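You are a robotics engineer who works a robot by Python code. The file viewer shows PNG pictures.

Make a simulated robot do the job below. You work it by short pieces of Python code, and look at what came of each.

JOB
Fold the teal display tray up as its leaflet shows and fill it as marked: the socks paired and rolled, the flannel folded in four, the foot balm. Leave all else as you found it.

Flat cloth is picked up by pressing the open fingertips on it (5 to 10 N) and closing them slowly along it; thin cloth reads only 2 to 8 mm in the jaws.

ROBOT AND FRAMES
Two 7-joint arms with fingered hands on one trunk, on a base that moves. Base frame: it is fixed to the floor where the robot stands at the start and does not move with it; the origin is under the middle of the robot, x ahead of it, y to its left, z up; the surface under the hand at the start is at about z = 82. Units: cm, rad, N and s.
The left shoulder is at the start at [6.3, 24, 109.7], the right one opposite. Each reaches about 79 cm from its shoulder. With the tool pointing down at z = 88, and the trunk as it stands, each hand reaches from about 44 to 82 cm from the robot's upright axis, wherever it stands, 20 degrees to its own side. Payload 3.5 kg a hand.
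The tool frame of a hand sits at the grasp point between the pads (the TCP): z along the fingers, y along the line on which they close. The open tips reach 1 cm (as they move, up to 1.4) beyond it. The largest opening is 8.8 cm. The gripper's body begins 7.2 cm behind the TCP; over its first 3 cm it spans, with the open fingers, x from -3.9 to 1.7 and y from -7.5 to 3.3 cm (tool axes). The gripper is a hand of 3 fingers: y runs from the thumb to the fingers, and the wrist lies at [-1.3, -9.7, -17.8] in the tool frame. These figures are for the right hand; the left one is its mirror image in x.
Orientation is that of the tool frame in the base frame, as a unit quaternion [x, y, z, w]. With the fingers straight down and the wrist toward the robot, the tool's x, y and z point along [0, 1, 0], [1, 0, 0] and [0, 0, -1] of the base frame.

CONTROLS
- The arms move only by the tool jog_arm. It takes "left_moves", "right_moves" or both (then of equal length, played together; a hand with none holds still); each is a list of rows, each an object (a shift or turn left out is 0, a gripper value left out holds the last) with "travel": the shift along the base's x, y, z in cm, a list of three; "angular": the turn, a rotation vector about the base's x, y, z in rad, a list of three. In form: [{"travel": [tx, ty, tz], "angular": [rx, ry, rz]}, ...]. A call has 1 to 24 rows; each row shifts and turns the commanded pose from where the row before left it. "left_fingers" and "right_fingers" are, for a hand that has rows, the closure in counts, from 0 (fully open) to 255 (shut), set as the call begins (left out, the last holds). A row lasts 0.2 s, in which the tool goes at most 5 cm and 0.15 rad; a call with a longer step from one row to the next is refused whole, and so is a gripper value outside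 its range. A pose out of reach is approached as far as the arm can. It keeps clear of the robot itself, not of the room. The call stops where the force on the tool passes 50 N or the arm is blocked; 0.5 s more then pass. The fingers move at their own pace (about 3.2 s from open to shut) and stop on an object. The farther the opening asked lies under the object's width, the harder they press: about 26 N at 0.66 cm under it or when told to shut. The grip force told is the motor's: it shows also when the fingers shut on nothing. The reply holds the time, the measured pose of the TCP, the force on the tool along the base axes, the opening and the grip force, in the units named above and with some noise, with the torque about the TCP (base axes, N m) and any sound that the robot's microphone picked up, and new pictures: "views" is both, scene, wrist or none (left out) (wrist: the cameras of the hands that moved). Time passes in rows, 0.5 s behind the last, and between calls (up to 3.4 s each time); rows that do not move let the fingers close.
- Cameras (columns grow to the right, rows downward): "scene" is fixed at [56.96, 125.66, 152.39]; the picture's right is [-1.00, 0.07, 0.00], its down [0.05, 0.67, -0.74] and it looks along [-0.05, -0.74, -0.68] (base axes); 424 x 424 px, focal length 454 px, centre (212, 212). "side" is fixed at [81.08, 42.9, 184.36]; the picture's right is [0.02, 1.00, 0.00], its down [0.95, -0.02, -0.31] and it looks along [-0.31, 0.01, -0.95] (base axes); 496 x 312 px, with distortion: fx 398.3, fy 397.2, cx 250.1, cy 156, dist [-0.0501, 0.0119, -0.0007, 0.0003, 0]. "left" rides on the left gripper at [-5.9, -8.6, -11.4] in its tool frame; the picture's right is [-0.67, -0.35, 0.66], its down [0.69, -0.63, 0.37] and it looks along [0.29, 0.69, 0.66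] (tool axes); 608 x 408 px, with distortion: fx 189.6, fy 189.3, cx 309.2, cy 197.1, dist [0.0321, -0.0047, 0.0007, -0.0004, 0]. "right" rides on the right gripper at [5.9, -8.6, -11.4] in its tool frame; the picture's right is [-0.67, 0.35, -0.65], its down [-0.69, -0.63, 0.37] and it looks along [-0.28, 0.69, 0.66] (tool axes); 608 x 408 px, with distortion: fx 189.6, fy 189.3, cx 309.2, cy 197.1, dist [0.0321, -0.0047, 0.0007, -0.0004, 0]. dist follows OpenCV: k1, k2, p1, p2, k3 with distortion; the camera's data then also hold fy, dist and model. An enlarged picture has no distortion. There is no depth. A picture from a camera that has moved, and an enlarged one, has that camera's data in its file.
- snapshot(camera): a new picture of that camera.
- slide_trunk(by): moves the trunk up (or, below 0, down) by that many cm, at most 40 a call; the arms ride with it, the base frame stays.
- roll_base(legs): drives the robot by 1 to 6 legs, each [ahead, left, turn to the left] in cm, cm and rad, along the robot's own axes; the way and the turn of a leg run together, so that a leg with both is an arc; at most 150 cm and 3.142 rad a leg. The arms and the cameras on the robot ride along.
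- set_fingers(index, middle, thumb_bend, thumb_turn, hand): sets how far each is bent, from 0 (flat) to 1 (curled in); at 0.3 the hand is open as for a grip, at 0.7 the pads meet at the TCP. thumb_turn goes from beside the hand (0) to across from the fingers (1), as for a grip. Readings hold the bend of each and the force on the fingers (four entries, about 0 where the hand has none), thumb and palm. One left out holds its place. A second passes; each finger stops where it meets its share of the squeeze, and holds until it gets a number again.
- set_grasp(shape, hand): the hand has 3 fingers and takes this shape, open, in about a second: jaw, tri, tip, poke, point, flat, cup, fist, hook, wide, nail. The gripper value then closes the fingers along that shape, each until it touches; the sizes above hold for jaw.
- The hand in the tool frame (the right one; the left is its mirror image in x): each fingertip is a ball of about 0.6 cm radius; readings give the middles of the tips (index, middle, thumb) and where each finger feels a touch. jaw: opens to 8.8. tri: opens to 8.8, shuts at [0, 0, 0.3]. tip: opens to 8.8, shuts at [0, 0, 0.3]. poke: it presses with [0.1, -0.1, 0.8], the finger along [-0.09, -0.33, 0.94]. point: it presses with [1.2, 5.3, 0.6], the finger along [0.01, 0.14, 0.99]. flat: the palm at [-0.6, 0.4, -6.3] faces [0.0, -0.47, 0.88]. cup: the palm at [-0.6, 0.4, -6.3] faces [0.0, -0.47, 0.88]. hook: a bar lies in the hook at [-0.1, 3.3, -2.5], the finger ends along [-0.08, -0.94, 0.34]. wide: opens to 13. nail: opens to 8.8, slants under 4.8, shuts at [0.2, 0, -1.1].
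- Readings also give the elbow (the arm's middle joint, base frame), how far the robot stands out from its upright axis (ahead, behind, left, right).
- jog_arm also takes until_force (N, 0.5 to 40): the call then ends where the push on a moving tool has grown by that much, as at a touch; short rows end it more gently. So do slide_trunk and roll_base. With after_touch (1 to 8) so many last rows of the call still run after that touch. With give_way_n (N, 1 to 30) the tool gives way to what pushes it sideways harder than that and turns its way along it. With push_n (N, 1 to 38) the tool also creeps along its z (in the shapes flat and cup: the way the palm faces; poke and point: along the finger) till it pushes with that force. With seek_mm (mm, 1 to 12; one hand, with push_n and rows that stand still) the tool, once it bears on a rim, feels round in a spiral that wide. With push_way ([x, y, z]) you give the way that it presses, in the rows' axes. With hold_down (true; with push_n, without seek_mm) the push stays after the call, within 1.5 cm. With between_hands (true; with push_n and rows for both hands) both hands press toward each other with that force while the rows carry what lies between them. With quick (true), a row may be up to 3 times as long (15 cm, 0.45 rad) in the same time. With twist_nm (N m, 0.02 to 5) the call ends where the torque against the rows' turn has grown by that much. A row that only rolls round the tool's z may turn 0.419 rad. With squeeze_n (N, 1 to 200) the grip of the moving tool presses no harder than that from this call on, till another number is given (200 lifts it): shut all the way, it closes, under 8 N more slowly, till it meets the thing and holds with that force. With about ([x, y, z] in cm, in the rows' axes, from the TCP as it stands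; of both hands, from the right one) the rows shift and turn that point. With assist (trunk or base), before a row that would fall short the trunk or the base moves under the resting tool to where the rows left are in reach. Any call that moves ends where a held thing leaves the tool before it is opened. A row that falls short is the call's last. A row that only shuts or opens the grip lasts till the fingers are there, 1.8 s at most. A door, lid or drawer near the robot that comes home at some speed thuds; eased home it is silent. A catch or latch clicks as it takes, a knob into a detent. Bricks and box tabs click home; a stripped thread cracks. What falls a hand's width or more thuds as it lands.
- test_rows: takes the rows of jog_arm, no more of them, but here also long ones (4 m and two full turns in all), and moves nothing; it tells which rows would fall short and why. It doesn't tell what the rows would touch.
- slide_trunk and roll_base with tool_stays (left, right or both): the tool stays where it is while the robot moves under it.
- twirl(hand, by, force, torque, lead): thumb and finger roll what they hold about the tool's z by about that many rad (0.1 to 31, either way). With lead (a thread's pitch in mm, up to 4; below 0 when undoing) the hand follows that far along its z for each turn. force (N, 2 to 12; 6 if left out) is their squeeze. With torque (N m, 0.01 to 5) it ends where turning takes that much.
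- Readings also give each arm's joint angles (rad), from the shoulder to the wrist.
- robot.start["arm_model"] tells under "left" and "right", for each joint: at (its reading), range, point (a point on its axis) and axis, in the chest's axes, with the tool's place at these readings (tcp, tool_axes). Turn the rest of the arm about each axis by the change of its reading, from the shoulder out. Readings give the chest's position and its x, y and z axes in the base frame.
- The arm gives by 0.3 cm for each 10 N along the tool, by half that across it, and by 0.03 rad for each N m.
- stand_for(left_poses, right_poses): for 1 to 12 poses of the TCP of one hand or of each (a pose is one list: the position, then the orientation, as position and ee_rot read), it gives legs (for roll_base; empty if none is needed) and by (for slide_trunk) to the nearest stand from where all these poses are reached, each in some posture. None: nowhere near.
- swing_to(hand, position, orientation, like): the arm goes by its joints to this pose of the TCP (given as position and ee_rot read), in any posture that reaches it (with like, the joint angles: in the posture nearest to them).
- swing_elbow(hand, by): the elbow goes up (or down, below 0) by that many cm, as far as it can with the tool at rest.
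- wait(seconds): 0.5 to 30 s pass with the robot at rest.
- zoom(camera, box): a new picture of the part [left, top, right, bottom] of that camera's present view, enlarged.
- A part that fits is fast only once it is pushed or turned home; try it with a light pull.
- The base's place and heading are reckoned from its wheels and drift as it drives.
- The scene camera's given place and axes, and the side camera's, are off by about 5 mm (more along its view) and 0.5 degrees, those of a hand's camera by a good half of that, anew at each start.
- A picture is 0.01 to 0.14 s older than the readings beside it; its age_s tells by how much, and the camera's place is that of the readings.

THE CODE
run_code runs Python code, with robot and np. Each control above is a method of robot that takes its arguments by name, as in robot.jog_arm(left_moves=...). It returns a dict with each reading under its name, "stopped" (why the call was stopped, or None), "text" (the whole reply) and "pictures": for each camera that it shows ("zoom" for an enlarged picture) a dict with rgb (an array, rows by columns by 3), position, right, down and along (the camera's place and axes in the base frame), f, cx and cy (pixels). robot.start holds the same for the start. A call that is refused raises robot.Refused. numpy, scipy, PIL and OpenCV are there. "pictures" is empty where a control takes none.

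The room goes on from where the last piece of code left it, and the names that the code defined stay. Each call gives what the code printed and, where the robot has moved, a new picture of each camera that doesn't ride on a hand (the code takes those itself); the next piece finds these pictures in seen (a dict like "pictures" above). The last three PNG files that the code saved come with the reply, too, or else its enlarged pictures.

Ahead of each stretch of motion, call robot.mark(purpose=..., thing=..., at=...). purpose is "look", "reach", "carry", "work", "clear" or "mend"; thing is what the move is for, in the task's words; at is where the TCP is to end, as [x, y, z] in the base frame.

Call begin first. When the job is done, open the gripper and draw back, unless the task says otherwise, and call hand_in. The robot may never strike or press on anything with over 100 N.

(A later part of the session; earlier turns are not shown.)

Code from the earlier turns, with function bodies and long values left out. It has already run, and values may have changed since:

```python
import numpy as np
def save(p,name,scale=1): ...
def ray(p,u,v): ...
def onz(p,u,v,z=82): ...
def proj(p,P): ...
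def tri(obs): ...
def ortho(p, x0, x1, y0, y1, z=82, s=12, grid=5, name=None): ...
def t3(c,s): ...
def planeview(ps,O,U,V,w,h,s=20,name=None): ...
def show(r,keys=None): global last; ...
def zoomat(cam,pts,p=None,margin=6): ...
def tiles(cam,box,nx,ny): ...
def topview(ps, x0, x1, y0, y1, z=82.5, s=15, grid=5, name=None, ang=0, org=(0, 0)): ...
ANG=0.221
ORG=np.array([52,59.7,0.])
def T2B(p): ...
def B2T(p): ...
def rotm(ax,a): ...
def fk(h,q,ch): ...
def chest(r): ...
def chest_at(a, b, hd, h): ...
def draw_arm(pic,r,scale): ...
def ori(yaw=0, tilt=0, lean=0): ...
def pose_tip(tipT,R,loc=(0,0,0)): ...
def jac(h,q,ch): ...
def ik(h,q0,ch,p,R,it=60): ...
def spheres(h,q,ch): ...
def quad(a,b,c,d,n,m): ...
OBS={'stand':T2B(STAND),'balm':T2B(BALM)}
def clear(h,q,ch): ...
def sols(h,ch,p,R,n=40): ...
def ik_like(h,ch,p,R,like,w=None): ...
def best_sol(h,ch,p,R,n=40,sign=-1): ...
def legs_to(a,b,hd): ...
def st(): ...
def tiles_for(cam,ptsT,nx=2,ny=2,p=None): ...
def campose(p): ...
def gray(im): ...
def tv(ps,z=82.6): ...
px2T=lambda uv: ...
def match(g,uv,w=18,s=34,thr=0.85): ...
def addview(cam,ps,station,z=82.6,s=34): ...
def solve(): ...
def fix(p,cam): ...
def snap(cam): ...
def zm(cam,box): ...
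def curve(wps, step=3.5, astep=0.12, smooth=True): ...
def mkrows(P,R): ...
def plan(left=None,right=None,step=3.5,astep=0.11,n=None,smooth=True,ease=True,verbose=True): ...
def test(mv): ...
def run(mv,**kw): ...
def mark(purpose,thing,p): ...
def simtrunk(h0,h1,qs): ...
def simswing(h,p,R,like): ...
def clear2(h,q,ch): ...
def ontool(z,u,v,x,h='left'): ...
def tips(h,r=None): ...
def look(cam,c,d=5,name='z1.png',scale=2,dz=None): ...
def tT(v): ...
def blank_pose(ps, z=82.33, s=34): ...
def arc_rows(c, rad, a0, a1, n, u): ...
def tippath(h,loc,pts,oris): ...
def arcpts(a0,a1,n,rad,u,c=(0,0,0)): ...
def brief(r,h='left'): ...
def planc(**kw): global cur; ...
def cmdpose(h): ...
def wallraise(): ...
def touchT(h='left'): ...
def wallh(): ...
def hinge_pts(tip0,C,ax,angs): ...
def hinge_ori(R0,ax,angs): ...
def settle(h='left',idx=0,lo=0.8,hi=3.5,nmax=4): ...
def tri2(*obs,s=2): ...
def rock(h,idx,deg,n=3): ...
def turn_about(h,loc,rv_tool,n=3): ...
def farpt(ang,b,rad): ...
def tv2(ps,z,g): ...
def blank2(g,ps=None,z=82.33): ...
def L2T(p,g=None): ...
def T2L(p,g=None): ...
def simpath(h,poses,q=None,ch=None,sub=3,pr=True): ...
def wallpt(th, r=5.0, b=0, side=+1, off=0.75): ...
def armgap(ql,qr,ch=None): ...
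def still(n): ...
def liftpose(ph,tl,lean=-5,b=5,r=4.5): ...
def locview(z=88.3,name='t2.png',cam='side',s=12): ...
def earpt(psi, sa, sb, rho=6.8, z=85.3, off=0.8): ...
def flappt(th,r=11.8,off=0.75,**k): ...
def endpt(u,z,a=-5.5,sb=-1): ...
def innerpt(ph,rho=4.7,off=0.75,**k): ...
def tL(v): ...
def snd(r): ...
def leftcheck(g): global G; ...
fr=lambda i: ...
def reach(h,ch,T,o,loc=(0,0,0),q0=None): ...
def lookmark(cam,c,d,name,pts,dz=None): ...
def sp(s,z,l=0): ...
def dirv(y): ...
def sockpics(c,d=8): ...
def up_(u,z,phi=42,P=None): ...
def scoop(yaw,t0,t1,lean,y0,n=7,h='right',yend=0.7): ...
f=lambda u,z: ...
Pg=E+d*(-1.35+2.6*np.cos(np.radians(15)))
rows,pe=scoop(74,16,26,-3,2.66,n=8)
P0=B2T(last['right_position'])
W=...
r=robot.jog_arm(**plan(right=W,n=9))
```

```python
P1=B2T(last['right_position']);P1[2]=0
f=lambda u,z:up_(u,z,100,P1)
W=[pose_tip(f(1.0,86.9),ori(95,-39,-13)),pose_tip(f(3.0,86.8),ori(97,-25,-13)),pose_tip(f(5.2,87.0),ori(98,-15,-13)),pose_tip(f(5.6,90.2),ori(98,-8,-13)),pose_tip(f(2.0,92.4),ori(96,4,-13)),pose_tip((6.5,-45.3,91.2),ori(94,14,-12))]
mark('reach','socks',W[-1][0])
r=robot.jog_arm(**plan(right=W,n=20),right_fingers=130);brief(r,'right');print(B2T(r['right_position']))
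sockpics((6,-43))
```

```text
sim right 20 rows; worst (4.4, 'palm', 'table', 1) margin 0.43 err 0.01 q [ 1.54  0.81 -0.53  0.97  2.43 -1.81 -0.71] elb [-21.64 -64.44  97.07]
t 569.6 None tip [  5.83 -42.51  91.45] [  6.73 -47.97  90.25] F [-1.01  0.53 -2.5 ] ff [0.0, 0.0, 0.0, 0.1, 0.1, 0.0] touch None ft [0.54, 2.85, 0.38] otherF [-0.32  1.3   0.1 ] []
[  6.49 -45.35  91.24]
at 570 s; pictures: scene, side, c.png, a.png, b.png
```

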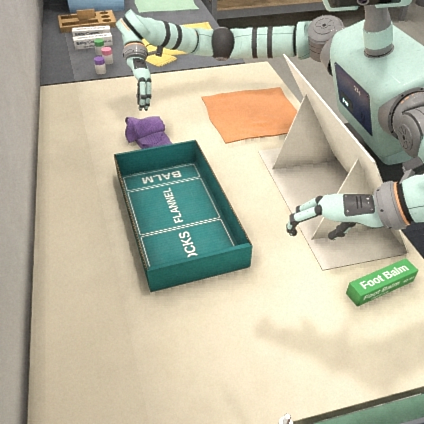

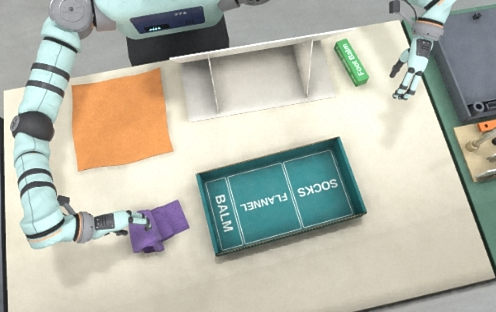

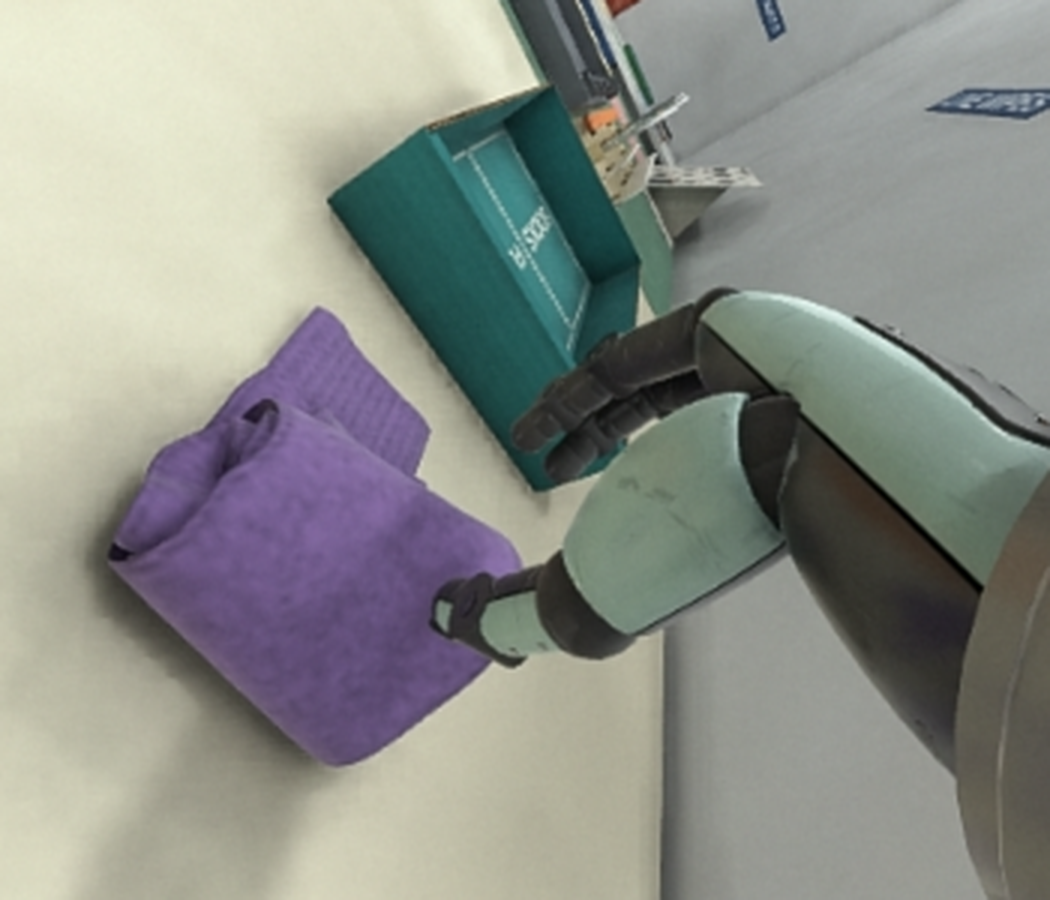

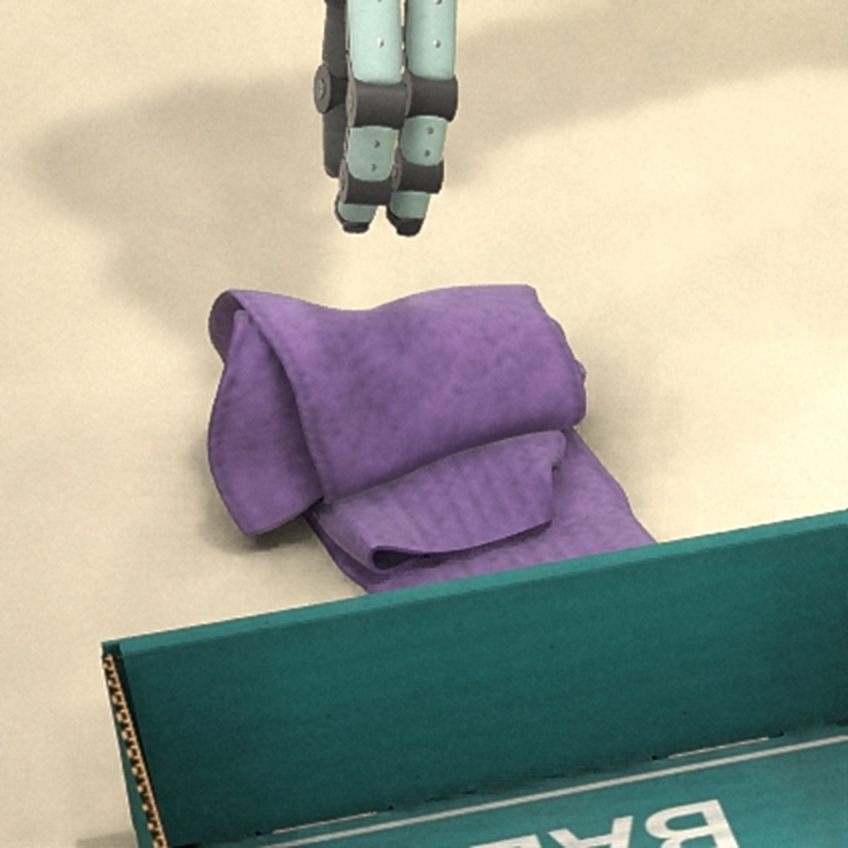

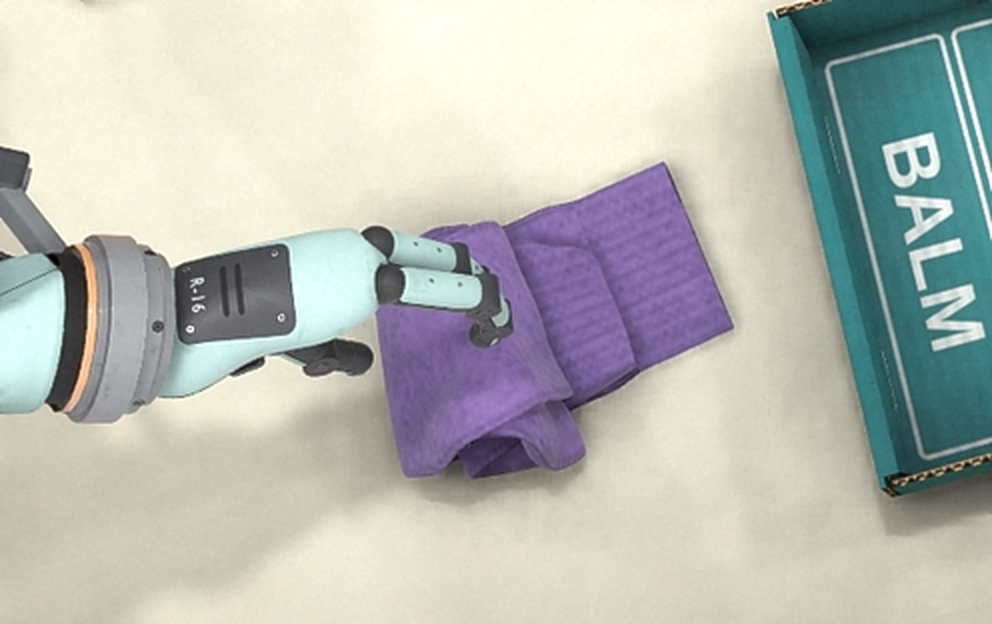

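```python
print(OBS)
pr=snap('right')
topview([pr],-4,18,-54,-26,z=83.5,s=30,grid=2,name='b.png',ang=ANG,org=ORG)
zs=look('side',(7,-42,83),14,None)
topview([zs],-4,18,-54,-26,z=84.5,s=30,grid=2,name='a.png',ang=ANG,org=ORG)
```

```text
{'stand': array([[ 26.47,  67.49, 108.8 ],
       [ 25.75,  67.38, 107.48],
       [ 25.02,  67.27, 106.16],
       ...,
       [ 29.55,  34.16, 103.  ],
       [ 29.55,  34.16, 103.  ],
       [ 29.55,  34.16, 103.  ]], shape=(889, 3)), 'balm': array([[28.81, 73.96, 86.5 ],
       [27.22, 73.42, 86.5 ],
       [25.64, 72.89, 86.5 ],
       [24.05, 72.35, 86.5 ],
       [22.46, 71.81, 86.5 ],
       [20.87, 71.27, 86.5 ],
       [19.29, 70.73, 86.5 ],
       [17.7 , 70.19, 86.5 ],
       [16.11, 69.65, 86.5 ],
       [14.52, 69.11, 86.5 ],
       [28.22, 75.68, 86.5 ],
       [26.63, 75.14, 86.5 ],
       [25.03, 74.6 , 86.5 ],
       [23.44, 74.06, 86.5 ],
       [21.85, 73.52, 86.5 ],
       [20.26, 72.98, 86.5 ],
       [18.66, 72.44, 86.5 ],
       [17.07, 71.9 , 86.5 ],
       [15.48, 71.36, 86.5 ],
       [13.89, 70.82, 86.5 ],
       [27.63, 77.39, 86.5 ],
       [26.03, 76.85, 86.5 ],
       [24.43, 76.31, 86.5 ],
       [22.84, 75.76, 86.5 ],
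       [21.24, 75.22, 86.5 ],
       [19.64, 74.68, 86.5 ],
       [18.04, 74.14, 86.5 ],
       [16.44, 73.6 , 86.5 ],
       [14.85, 73.06, 86.5 ],
       [13.25, 72.52, 86.5 ]]), 'rack': array([[ 46.78, 103.93,  84.  ],
       [ 46.78, 103.93,  85.  ],
       [ 46.78, 103.93,  86.  ],
       [ 46.78, 103.93,  87.  ],
       [ 46.78, 103.93,  88.  ],
       [ 46.78, 103.93,  89.  ],
       [ 46.78, 103.93,  90.  ],
       [ 46.78, 103.93,  91.  ],
       [ 46.78, 103.93,  92.  ],
       [ 46.78, 103.93,  93.  ],
       [ 46.78, 103.93,  94.  ],
       [ 46.78, 103.93,  95.  ],
       [ 46.78, 103.93,  96.  ],
       [ 46.78, 103.93,  97.  ],
       [ 46.78, 103.93,  98.  ],
       [ 46.78, 103.93,  99.  ],
       [ 46.78, 103.93, 100.  ],
       [ 51.84, 103.74,  84.  ],
       [ 51.84, 103.74,  85.5 ],
       [ 51.84, 103.74,  87.  ],
       [ 51.84, 103.74,  88.5 ],
       [ 51.84, 103.74,  90.  ],
       [ 51.84, 103.74,  91.5 ],
       [ 51.51, 105.2 ,  84.  ],
       [ 51.51, 105.2 ,  85.5 ],
       [ 51.51, 105.2 ,  87.  ],
       [ 51.51, 105.2 ,  88.5 ],
       [ 51.51, 105.2 ,  90.  ],
       [ 51.51, 105.2 ,  91.5 ],
       [ 51.19, 106.66,  84.  ],
       [ 51.19, 106.66,  85.5 ],
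       [ 51.19, 106.66,  87.  ],
       [ 51.19, 106.66,  88.5 ],
       [ 51.19, 106.66,  90.  ],
       [ 51.19, 106.66,  91.5 ],
       [ 50.86, 108.13,  84.  ],
       [ 50.86, 108.13,  85.5 ],
       [ 50.86, 108.13,  87.  ],
       [ 50.86, 108.13,  88.5 ],
       [ 50.86, 108.13,  90.  ],
       [ 50.86, 108.13,  91.5 ],
       [ 50.53, 109.59,  84.  ],
       [ 50.53, 109.59,  85.5 ],
       [ 50.53, 109.59,  87.  ],
       [ 50.53, 109.59,  88.5 ],
       [ 50.53, 109.59,  90.  ],
       [ 50.53, 109.59,  91.5 ],
       [ 50.2 , 111.05,  84.  ],
       [ 50.2 , 111.05,  85.5 ],
       [ 50.2 , 111.05,  87.  ],
       [ 50.2 , 111.05,  88.5 ],
       [ 50.2 , 111.05,  90.  ],
       [ 50.2 , 111.05,  91.5 ],
       [ 49.87, 112.52,  84.  ],
       [ 49.87, 112.52,  85.5 ],
       [ 49.87, 112.52,  87.  ],
       [ 49.87, 112.52,  88.5 ],
       [ 49.87, 112.52,  90.  ],
       [ 49.87, 112.52,  91.5 ],
       [ 49.54, 113.98,  84.  ],
       [ 49.54, 113.98,  85.5 ],
       [ 49.54, 113.98,  87.  ],
       [ 49.54, 113.98,  88.5 ],
       [ 49.54, 113.98,  90.  ],
       [ 49.54, 113.98,  91.5 ],
       [ 49.21, 115.44,  84.  ],
       [ 49.21, 115.44,  85.5 ],
       [ 49.21, 115.44,  87.  ],
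       [ 49.21, 115.44,  88.5 ],
       [ 49.21, 115.44,  90.  ],
       [ 49.21, 115.44,  91.5 ],
       [ 55.26, 104.5 ,  84.  ],
       [ 55.26, 104.5 ,  85.5 ],
       [ 55.26, 104.5 ,  87.  ],
       [ 55.26, 104.5 ,  88.5 ],
       [ 55.26, 104.5 ,  90.  ],
       [ 55.26, 104.5 ,  91.5 ],
       [ 54.93, 105.97,  84.  ],
       [ 54.93, 105.97,  85.5 ],
       [ 54.93, 105.97,  87.  ],
       [ 54.93, 105.97,  88.5 ],
       [ 54.93, 105.97,  90.  ],
       [ 54.93, 105.97,  91.5 ],
       [ 54.6 , 107.43,  84.  ],
       [ 54.6 , 107.43,  85.5 ],
       [ 54.6 , 107.43,  87.  ],
       [ 54.6 , 107.43,  88.5 ],
       [ 54.6 , 107.43,  90.  ],
       [ 54.6 , 107.43,  91.5 ],
       [ 54.27, 108.89,  84.  ],
       [ 54.27, 108.89,  85.5 ],
       [ 54.27, 108.89,  87.  ],
       [ 54.27, 108.89,  88.5 ],
       [ 54.27, 108.89,  90.  ],
       [ 54.27, 108.89,  91.5 ],
       [ 53.94, 110.36,  84.  ],
       [ 53.94, 110.36,  85.5 ],
       [ 53.94, 110.36,  87.  ],
       [ 53.94, 110.36,  88.5 ],
       [ 53.94, 110.36,  90.  ],
       [ 53.94, 110.36,  91.5 ],
       [ 53.61, 111.82,  84.  ],
       [ 53.61, 111.82,  85.5 ],
       [ 53.61, 111.82,  87.  ],
       [ 53.61, 111.82,  88.5 ],
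       [ 53.61, 111.82,  90.  ],
       [ 53.61, 111.82,  91.5 ],
       [ 53.29, 113.28,  84.  ],
       [ 53.29, 113.28,  85.5 ],
       [ 53.29, 113.28,  87.  ],
       [ 53.29, 113.28,  88.5 ],
       [ 53.29, 113.28,  90.  ],
       [ 53.29, 113.28,  91.5 ],
       [ 52.96, 114.75,  84.  ],
       [ 52.96, 114.75,  85.5 ],
       [ 52.96, 114.75,  87.  ],
       [ 52.96, 114.75,  88.5 ],
       [ 52.96, 114.75,  90.  ],
       [ 52.96, 114.75,  91.5 ],
       [ 52.63, 116.21,  84.  ],
       [ 52.63, 116.21,  85.5 ],
       [ 52.63, 116.21,  87.  ],
       [ 52.63, 116.21,  88.5 ],
       [ 52.63, 116.21,  90.  ],
       [ 52.63, 116.21,  91.5 ],
       [ 11.13,  95.62,  84.  ],
       [ 11.13,  95.62,  87.  ],
       [ 12.6 ,  95.94,  84.  ],
       [ 12.6 ,  95.94,  87.  ],
       [ 14.06,  96.27,  84.  ],
       [ 14.06,  96.27,  87.  ],
       [ 15.52,  96.6 ,  84.  ],
       [ 15.52,  96.6 ,  87.  ],
       [ 16.99,  96.93,  84.  ],
       [ 16.99,  96.93,  87.  ],
       [ 18.45,  97.26,  84.  ],
       [ 18.45,  97.26,  87.  ],
       [ 19.91,  97.59,  84.  ],
       [ 19.91,  97.59,  87.  ],
       [ 21.38,  97.92,  84.  ],
       [ 21.38,  97.92,  87.  ],
       [ 22.84,  98.25,  84.  ],
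       [ 22.84,  98.25,  87.  ],
       [ 24.3 ,  98.57,  84.  ],
       [ 24.3 ,  98.57,  87.  ],
       [ 25.77,  98.9 ,  84.  ],
       [ 25.77,  98.9 ,  87.  ],
       [ 27.23,  99.23,  84.  ],
       [ 27.23,  99.23,  87.  ],
       [ 28.7 ,  99.56,  84.  ],
       [ 28.7 ,  99.56,  87.  ],
       [ 30.16,  99.89,  84.  ],
       [ 30.16,  99.89,  87.  ],
       [ 31.62, 100.22,  84.  ],
       [ 31.62, 100.22,  87.  ],
       [ 33.09, 100.55,  84.  ],
       [ 33.09, 100.55,  87.  ],
       [ 34.55, 100.88,  84.  ],
       [ 34.55, 100.88,  87.  ],
       [ 36.01, 101.21,  84.  ],
       [ 36.01, 101.21,  87.  ],
       [ 37.48, 101.53,  84.  ],
       [ 37.48, 101.53,  87.  ],
       [ 38.94, 101.86,  84.  ],
       [ 38.94, 101.86,  87.  ]])}
at 570 s; pictures: b.png, a.png
```

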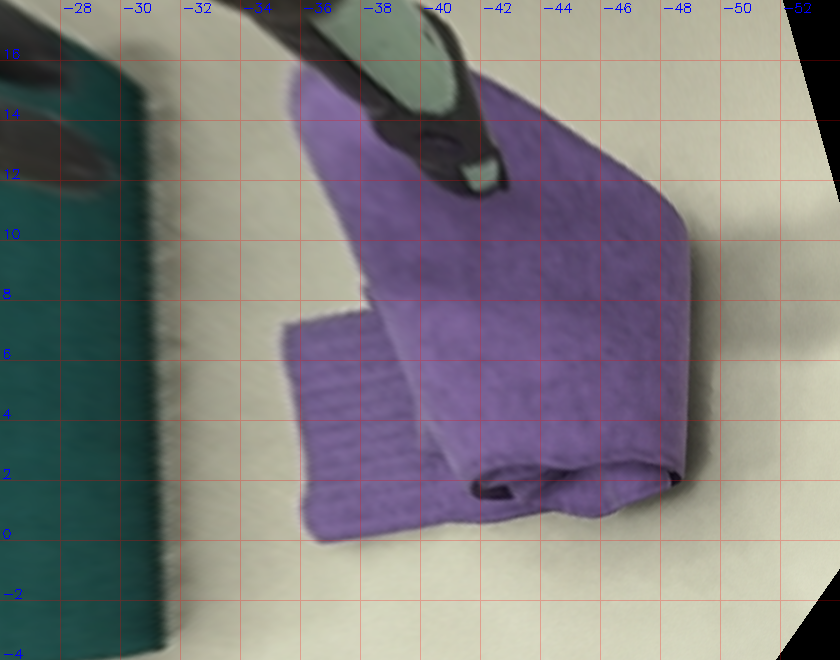

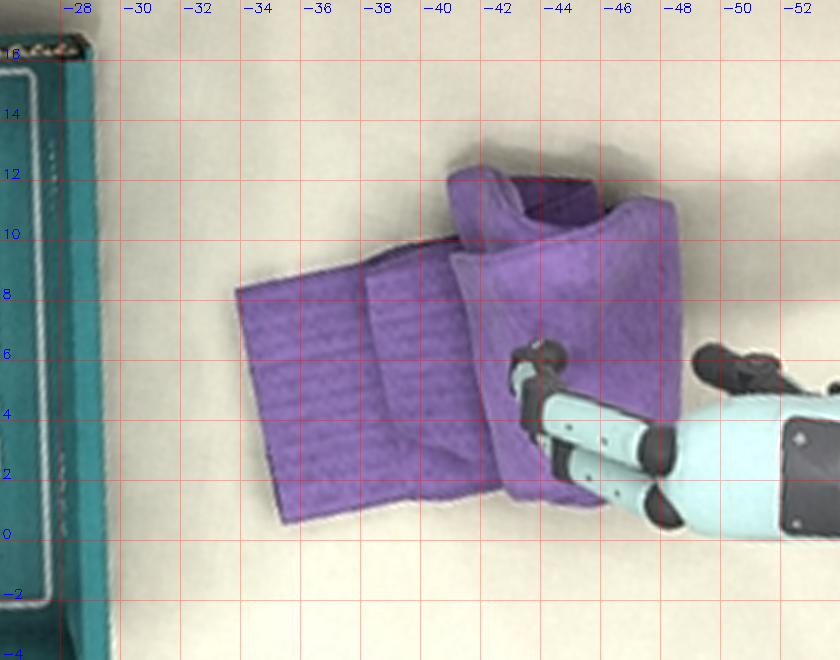

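```python
res=[]
for (a,b,hd) in [(-61,-5.3,-0.036),(-61,-12,-0.036),(-61,-16,-0.036),(-61,-20,-0.036),(-61,-12,0.15),(-61,-18,0.2),(-61,-27.15,-0.038),(-61,-24,0.3)]:
    ch=chest_at(a,b,hd,-8)
    for T,o in [((5.7,-1,85),(90,0,-10)),((5.7,-1,85),(90,0,-25)),((5.7,-1,85),(70,0,-10)),((5.7,0,85),(10,0,0)),((5.7,0,85),(20,10,-15)),((5.7,0,85),(10,10,15)),((5.7,0,86),(90,-40,-13)),((5.7,0,86),(10,-40,0))]:
        print((a,b,hd),T,o,reach('right',ch,T,o))
```

```text
(-61, -5.3, -0.036) (5.7, -1, 85) (90, 0, -10) (0.0, 0.67, 0.7, (-4.2, 'upper', 'stand'))
(-61, -5.3, -0.036) (5.7, -1, 85) (90, 0, -25) (0.0, 0.8, 1.12, (-3.4, 'upper', 'stand'))
(-61, -5.3, -0.036) (5.7, -1, 85) (70, 0, -10) (0.0, 0.76, 0.99, (-4.3, 'upper', 'stand'))
(-61, -5.3, -0.036) (5.7, 0, 85) (10, 0, 0) (0.0, 0.71, 1.09, (-4.1, 'upper', 'stand'))
(-61, -5.3, -0.036) (5.7, 0, 85) (20, 10, -15) (0.0, 0.71, 1.25, (-4.5, 'upper', 'stand'))
(-61, -5.3, -0.036) (5.7, 0, 85) (10, 10, 15) (0.0, 0.83, 1.36, (-2.7, 'upper', 'stand'))
(-61, -5.3, -0.036) (5.7, 0, 86) (90, -40, -13) (3.3, 0.09, 0.12, (-4.2, 'upper', 'stand'))
(-61, -5.3, -0.036) (5.7, 0, 86) (10, -40, 0) (7.0, 0.34, 0.37, (-5.0, 'upper', 'stand'))
(-61, -12, -0.036) (5.7, -1, 85) (90, 0, -10) (0.5, 0.08, 0.11, (-4.1, 'upper', 'stand'))
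(-61, -12, -0.036) (5.7, -1, 85) (90, 0, -25) (0.0, 0.62, 0.89, (-0.8, 'upper', 'stand'))
(-61, -12, -0.036) (5.7, -1, 85) (70, 0, -10) (0.0, 0.55, 0.7, (-3.0, 'upper', 'stand'))
(-61, -12, -0.036) (5.7, 0, 85) (10, 0, 0) (0.0, 0.48, 0.76, (-4.8, 'upper', 'stand'))
(-61, -12, -0.036) (5.7, 0, 85) (20, 10, -15) (0.0, 0.49, 0.95, (-4.0, 'upper', 'stand'))
(-61, -12, -0.036) (5.7, 0, 85) (10, 10, 15) (0.0, 0.64, 1.15, (0.0, 'upper', 'stand'))
(-61, -12, -0.036) (5.7, 0, 86) (90, -40, -13) (6.7, 0.25, 0.37, (-4.5, 'upper', 'stand'))
(-61, -12, -0.036) (5.7, 0, 86) (10, -40, 0) (9.8, 0.04, 0.07, (-4.4, 'upper', 'stand'))
(-61, -16, -0.036) (5.7, -1, 85) (90, 0, -10) (2.5, 0.08, 0.12, (-4.4, 'upper', 'stand'))
(-61, -16, -0.036) (5.7, -1, 85) (90, 0, -25) (0.0, 0.47, 0.67, (-0.8, 'upper', 'stand'))
(-61, -16, -0.036) (5.7, -1, 85) (70, 0, -10) (0.0, 0.16, 0.19, (-4.3, 'upper', 'stand'))
(-61, -16, -0.036) (5.7, 0, 85) (10, 0, 0) (0.1, 0.16, 0.19, (-4.4, 'upper', 'stand'))
(-61, -16, -0.036) (5.7, 0, 85) (20, 10, -15) (0.0, 0.32, 0.65, (-4.5, 'upper', 'stand'))
(-61, -16, -0.036) (5.7, 0, 85) (10, 10, 15) (0.0, 0.52, 0.97, (0.7, 'upper', 'stand'))
(-61, -16, -0.036) (5.7, 0, 86) (90, -40, -13) (8.8, 0.06, 0.09, (-4.6, 'upper', 'stand'))
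(-61, -16, -0.036) (5.7, 0, 86) (10, -40, 0) (10.8, 0.31, 0.41, (-3.9, 'upper', 'stand'))
(-61, -20, -0.036) (5.7, -1, 85) (90, 0, -10) (4.5, 0.04, 0.07, (-4.7, 'upper', 'stand'))
(-61, -20, -0.036) (5.7, -1, 85) (90, 0, -25) (0.3, 0.13, 0.17, (-4.7, 'upper', 'stand'))
(-61, -20, -0.036) (5.7, -1, 85) (70, 0, -10) (2.6, 0.04, 0.07, (-4.7, 'upper', 'stand'))
(-61, -20, -0.036) (5.7, 0, 85) (10, 0, 0) (2.6, 0.1, 0.14, (-4.6, 'upper', 'stand'))
(-61, -20, -0.036) (5.7, 0, 85) (20, 10, -15) (1.3, 0.04, 0.07, (-5.2, 'fore', 'stand'))
(-61, -20, -0.036) (5.7, 0, 85) (10, 10, 15) (0.0, 0.37, 0.72, (0.4, 'upper', 'stand'))
(-61, -20, -0.036) (5.7, 0, 86) (90, -40, -13) (10.5, 0.19, 0.42, (-5.2, 'upper', 'stand'))
(-61, -20, -0.036) (5.7, 0, 86) (10, -40, 0) (13.4, 0.04, 0.07, (-4.5, 'upper', 'stand'))
(-61, -12, 0.15) (5.7, -1, 85) (90, 0, -10) (0.0, 0.85, 0.96, (-1.6, 'upper', 'stand'))
(-61, -12, 0.15) (5.7, -1, 85) (90, 0, -25) (0.0, 0.95, 1.27, (0.2, 'upper', 'stand'))
(-61, -12, 0.15) (5.7, -1, 85) (70, 0, -10) (0.0, 0.91, 1.15, (-0.7, 'upper', 'stand'))
(-61, -12, 0.15) (5.7, 0, 85) (10, 0, 0) (0.0, 0.83, 1.19, (-2.4, 'upper', 'stand'))
(-61, -12, 0.15) (5.7, 0, 85) (20, 10, -15) (0.0, 0.8, 1.31, (-2.6, 'upper', 'stand'))
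(-61, -12, 0.15) (5.7, 0, 85) (10, 10, 15) (0.0, 0.93, 1.46, (0.2, 'upper', 'stand'))
(-61, -12, 0.15) (5.7, 0, 86) (90, -40, -13) (2.4, 0.34, 0.37, (-4.2, 'upper', 'stand'))
(-61, -12, 0.15) (5.7, 0, 86) (10, -40, 0) (5.5, 0.05, 0.09, (-4.7, 'upper', 'stand'))
(-61, -18, 0.2) (5.7, -1, 85) (90, 0, -10) (0.0, 0.76, 0.82, (1.1, 'upper', 'stand'))
(-61, -18, 0.2) (5.7, -1, 85) (90, 0, -25) (0.0, 0.87, 1.16, (3.2, 'upper', 'stand'))
(-61, -18, 0.2) (5.7, -1, 85) (70, 0, -10) (0.0, 0.82, 1.03, (2.1, 'upper', 'stand'))
(-61, -18, 0.2) (5.7, 0, 85) (10, 0, 0) (0.0, 0.71, 1.0, (-0.6, 'upper', 'stand'))
(-61, -18, 0.2) (5.7, 0, 85) (20, 10, -15) (0.0, 0.69, 1.12, (-0.7, 'upper', 'stand'))
(-61, -18, 0.2) (5.7, 0, 85) (10, 10, 15) (0.0, 0.84, 1.33, (3.0, 'upper', 'stand'))
(-61, -18, 0.2) (5.7, 0, 86) (90, -40, -13) (4.8, 0.04, 0.07, (-4.4, 'upper', 'stand'))
(-61, -18, 0.2) (5.7, 0, 86) (10, -40, 0) (6.4, 0.4, 0.44, (-4.4, 'upper', 'stand'))
(-61, -27.15, -0.038) (5.7, -1, 85) (90, 0, -10) (8.5, 0.04, 0.07, (-2.1, 'upper', 'stand'))
(-61, -27.15, -0.038) (5.7, -1, 85) (90, 0, -25) (6.1, 0.04, 0.07, (-3.0, 'fore', 'stand'))
(-61, -27.15, -0.038) (5.7, -1, 85) (70, 0, -10) (7.4, 0.24, 0.41, (1.9, 'palm', 'table'))
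(-61, -27.15, -0.038) (5.7, 0, 85) (10, 0, 0) (7.6, 0.16, 0.37, (-1.3, 'upper', 'stand'))
(-61, -27.15, -0.038) (5.7, 0, 85) (20, 10, -15) (8.8, 0.04, 0.07, (-4.6, 'upper', 'stand'))
(-61, -27.15, -0.038) (5.7, 0, 85) (10, 10, 15) (3.3, 0.06, 0.14, (-4.0, 'upper', 'stand'))
(-61, -27.15, -0.038) (5.7, 0, 86) (90, -40, -13) (15.3, 0.04, 0.07, (-4.9, 'fore', 'stand'))
(-61, -27.15, -0.038) (5.7, 0, 86) (10, -40, 0) (15.3, 0.22, 0.44, (1.4, 'upper', 'stand'))
(-61, -24, 0.3) (5.7, -1, 85) (90, 0, -10) (0.0, 0.71, 0.75, (3.6, 'upper', 'stand'))
(-61, -24, 0.3) (5.7, -1, 85) (90, 0, -25) (0.0, 0.86, 1.1, (5.5, 'palm', 'table'))
(-61, -24, 0.3) (5.7, -1, 85) (70, 0, -10) (0.0, 0.81, 0.95, (4.6, 'upper', 'stand'))
(-61, -24, 0.3) (5.7, 0, 85) (10, 0, 0) (0.0, 0.67, 0.86, (1.1, 'upper', 'stand'))
(-61, -24, 0.3) (5.7, 0, 85) (20, 10, -15) (0.0, 0.65, 0.97, (1.0, 'upper', 'stand'))
(-61, -24, 0.3) (5.7, 0, 85) (10, 10, 15) (0.0, 0.82, 1.25, (5.6, 'upper', 'stand'))
(-61, -24, 0.3) (5.7, 0, 86) (90, -40, -13) (6.1, 0.34, 0.37, (-3.3, 'upper', 'stand'))
(-61, -24, 0.3) (5.7, 0, 86) (10, -40, 0) (8.1, 0.04, 0.07, (-3.7, 'upper', 'stand'))
at 570 s; pictures: none, as the robot has not moved
```

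```python
E=np.array([6.3,-48.8,0]);d=dirv(92)
Pg=E+d*(-1.35+2.8*np.cos(np.radians(16)))
plan(right=[pose_tip(Pg+[0,0,86.8],ori(92,15,-6)),pose_tip(Pg+[0,0,84.0],ori(92,16,-6)),pose_tip(Pg+2*d+[0,0,84.2],ori(92,26,-6))])
W=[pose_tip(Pg+[0,0,88],ori(93,15,-8)),pose_tip(Pg+[0,0,84.8],ori(92,16,-6))]
mark('reach','socks',T2B(Pg+[0,0,84.0]))
r=robot.jog_arm(**plan(right=W,n=6));brief(r,'right')
r=robot.jog_arm(right_moves=[{'travel':[0,0,-0.17]} for _ in range(9)],until_force=5);brief(r,'right')
print(B2T(r['right_position']))
sockpics((6,-45))
```

```text
sim right 4 rows; worst (4.5, 'fore', 'table', 4) margin 0.33 err 0.01 q [ 1.4   0.72 -0.44  0.81  2.54 -1.81 -0.86] elb [-22.17 -63.5   92.52]
 sim right 6 rows; worst (6.0, 'palm', 'table', 6) margin 0.39 err 0.02 q [ 1.46  0.77 -0.51  0.84  2.46 -1.85 -0.79] elb [-21.93 -64.11  94.48]
t 571.1 None tip [  5.73 -44.56  85.23] [  6.42 -49.99  83.77] F [-0.17  0.14  0.  ] ff [0.0, 0.0, 0.1, 0.1, 0.0, 0.0] touch None ft [0.54, 2.85, 0.38] otherF [0.36 1.15 0.1 ] []
t 573.6 stopped in row 9 (right hand): the force on the tool changed by as much as was asked; the commanded pose now lies on the row's line, as far along as the tool got tip [  5.75 -44.57  84.5 ] [  6.34 -49.94  82.91] F [0.65 0.16 3.3 ] ff [0.0, 0.1, 0.1, 0.0, 0.0, 0.0] touch None ft [0.45, 2.82, 0.3] otherF [-0.29  0.99  0.  ] []
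[  6.24 -47.36  84.03]
at 574 s; pictures: scene, side, c.png, a.png, b.png
```

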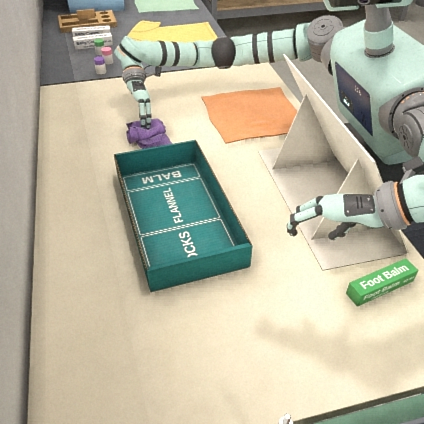

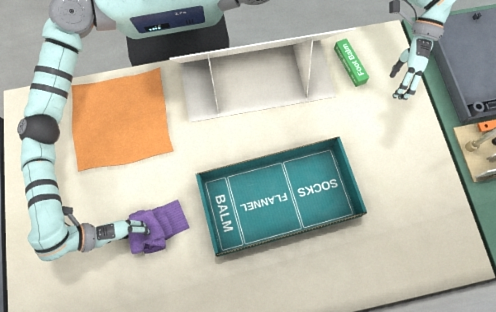

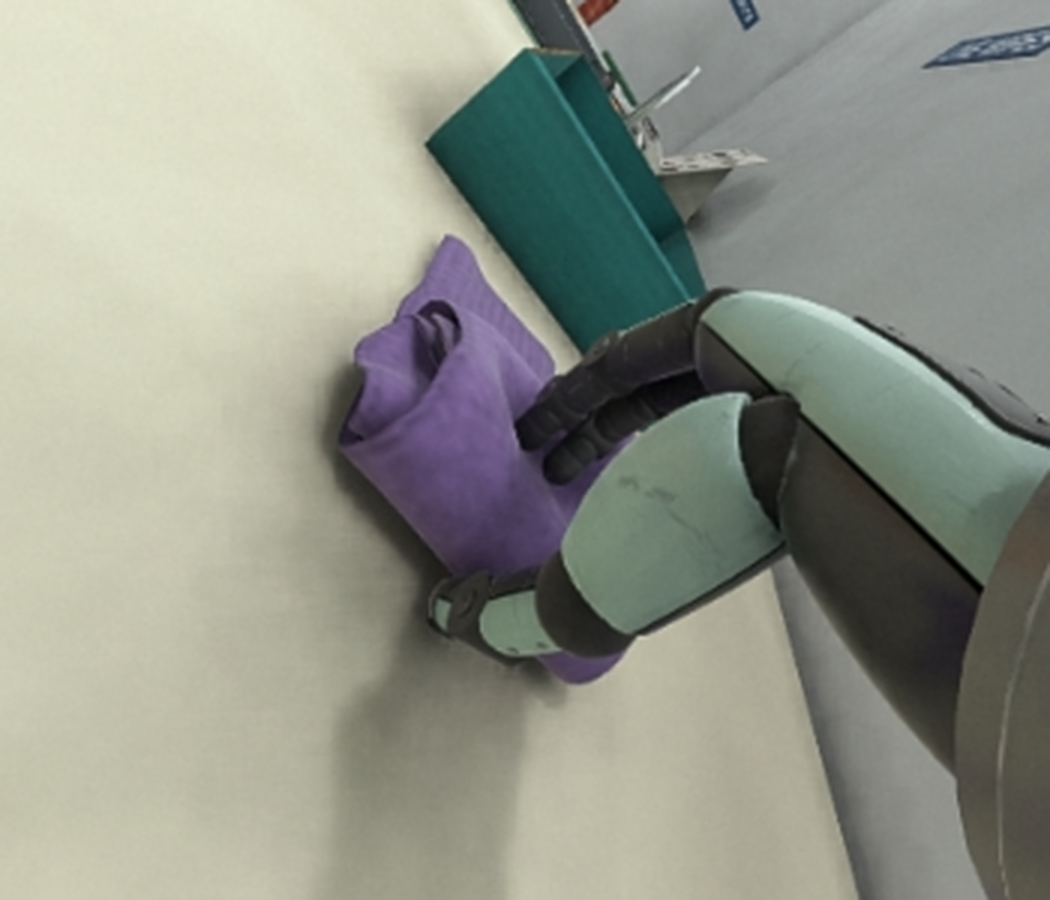

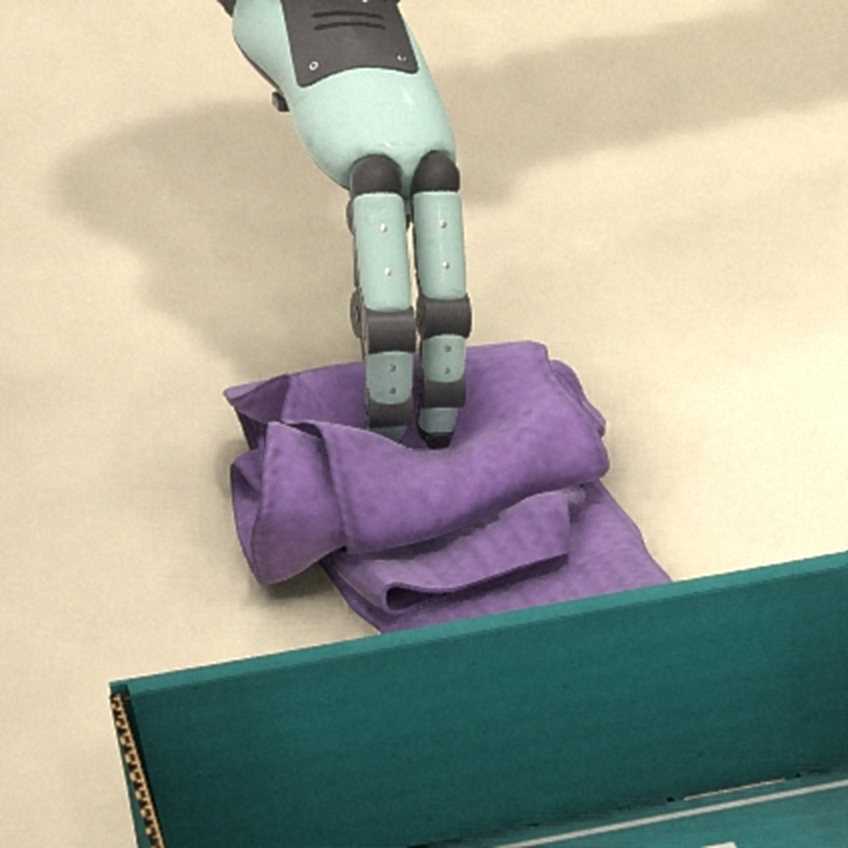

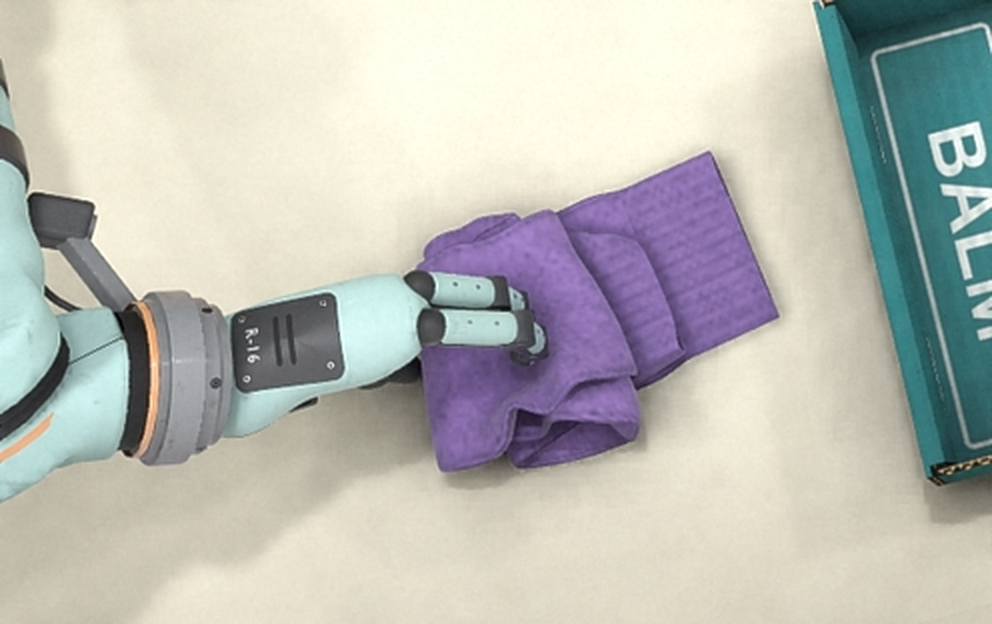

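```python
rows,pe=scoop(92,16,26,-6,2.82,n=8)
mark('work','socks',pe)
r=robot.jog_arm(right_moves=rows+still(2),right_fingers=255,push_n=5);brief(r,'right');print(B2T(r['right_position']),r['right_grip_width'])
P0=B2T(last['right_position']);P0[2]=0
W=[pose_tip(up_(0.3,86.3,98),ori(91,17,-7)),pose_tip(up_(1.2,88.3,98),ori(89,0,-10)),pose_tip(up_(2.6,89.2,98),ori(86,-22,-12))]
mark('work','socks',T2B(up_(6,86.8,98)))
r=robot.jog_arm(**plan(right=W,n=10));brief(r,'right');print(B2T(r['right_position']))
sockpics((6,-42))
```

```text
(0.0, 0.33, 0.8, (4.7, 'fore', 'table'))
t 576.1 None tip [  5.64 -44.53  84.45] [  6.22 -46.26  83.81] F [ 0.64 -2.6   3.  ] ff [0.0, 0.0, 0.1, 0.0, 0.0, 0.0] touch None ft [0.59, 0.84, 0.37] otherF [-0.21  0.87  0.1 ] []
[  6.22 -45.45  84.46] 0.42
 sim right 10 rows; worst (5.6, 'upper', 'table', 1) margin 0.34 err 0.00 q [ 1.76  0.74 -0.91  1.12  2.09 -1.89 -0.3 ] elb [-19.76 -60.36 101.65]
t 578.6 None tip [  5.35 -42.55  88.42] [  5.8  -44.06  89.17] F [ 0.98  0.7  -3.8 ] ff [0.0, 0.0, 0.1, 0.1, 0.0, 0.1] touch None ft [0.59, 0.53, 0.28] otherF [-0.23  0.36 -0.4 ] []
[  5.84 -42.92  88.99]
at 579 s; pictures: scene, side, c.png, a.png, b.png
```

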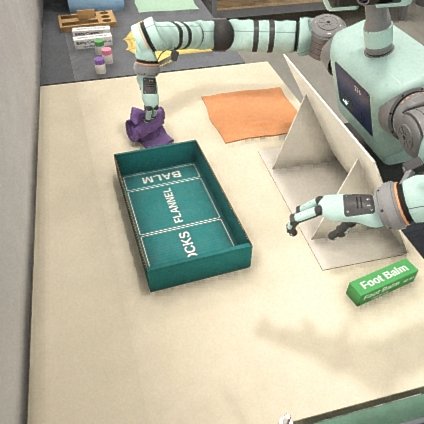

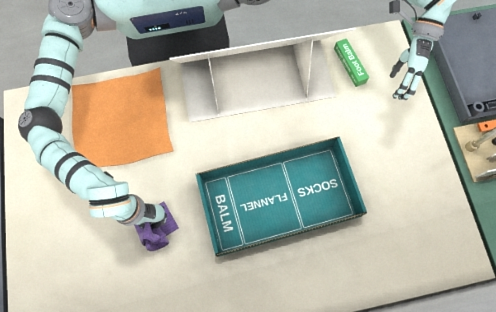

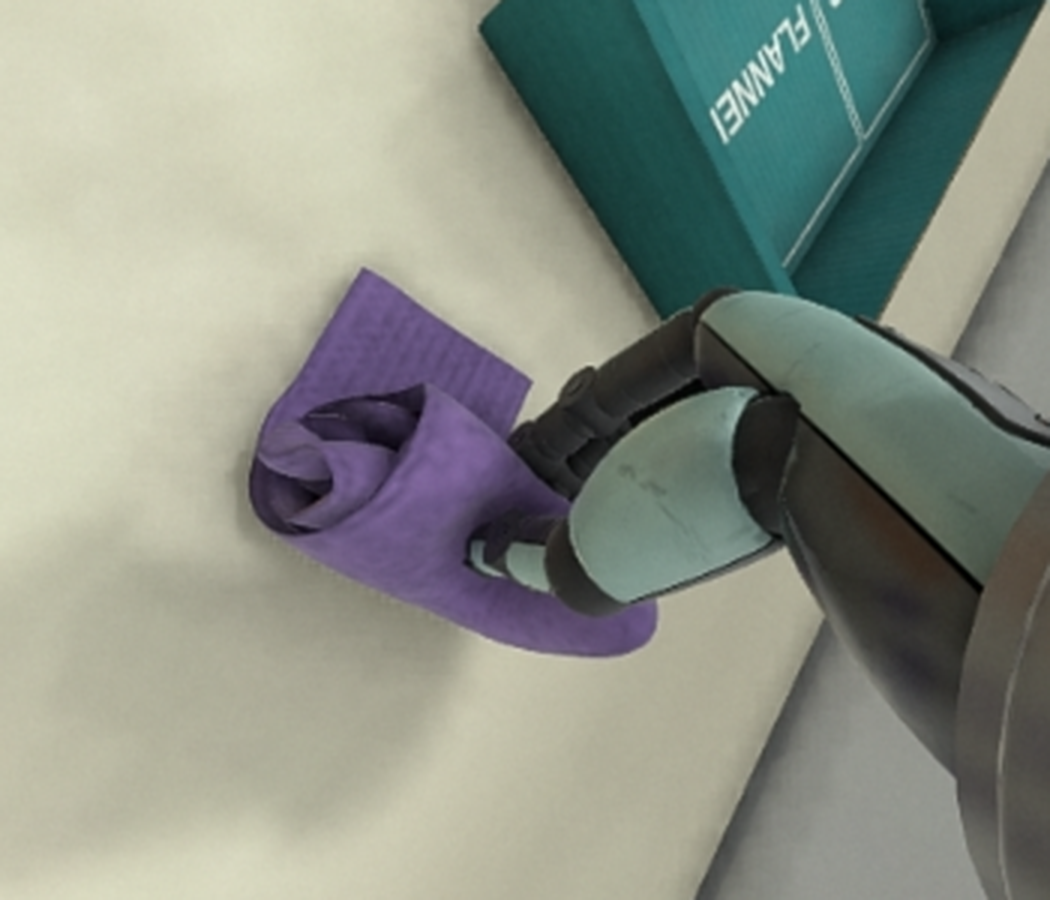

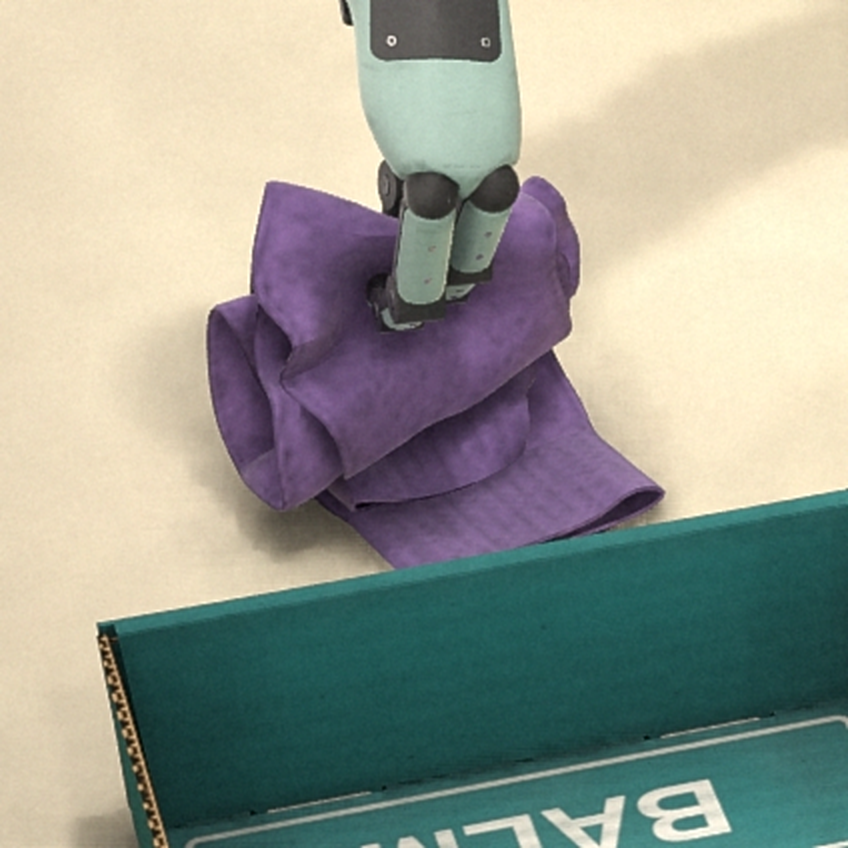

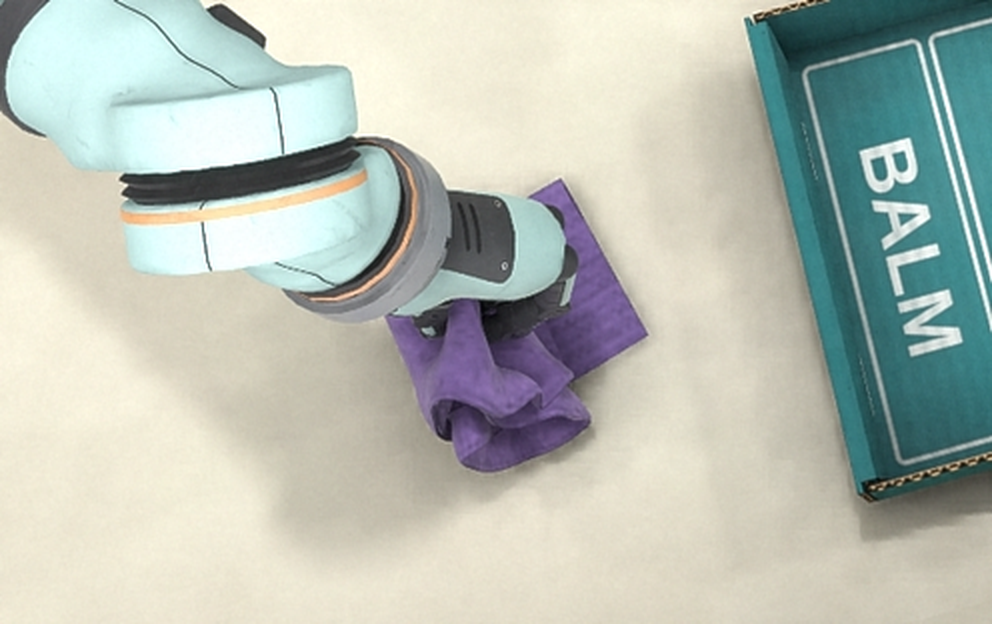

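```python
W=[pose_tip((5.6,-42.1,89.1),ori(80,-36,-13)),pose_tip((5.3,-41.2,88.3),ori(75,-46,-13)),pose_tip((5.1,-40.0,87.0),ori(73,-48,-13))]
mark('work','socks',W[-1][0])
m=plan(right=W,n=9)
r=robot.jog_arm(**m);brief(r,'right');print(B2T(r['right_position']))
sockpics((5,-41))
```

```text
sim right 9 rows; worst (4.5, 'palm', 'table', 9) margin 0.70 err 0.00 q [ 1.93  0.45 -1.2   0.83  2.05 -2.16  0.04] elb [-18.19 -50.25 103.38]
t 581.5 None tip [  4.62 -39.8   86.49] [  5.03 -40.77  87.66] F [-0.19  0.97 -2.8 ] ff [0.0, 0.1, 0.2, 0.0, 0.0, 0.0] touch None ft [0.6, 0.39, 0.26] otherF [ 0.03  0.61 -0.7 ] []
[  5.13 -39.93  87.04]
at 582 s; pictures: scene, side, c.png, a.png, b.png
```

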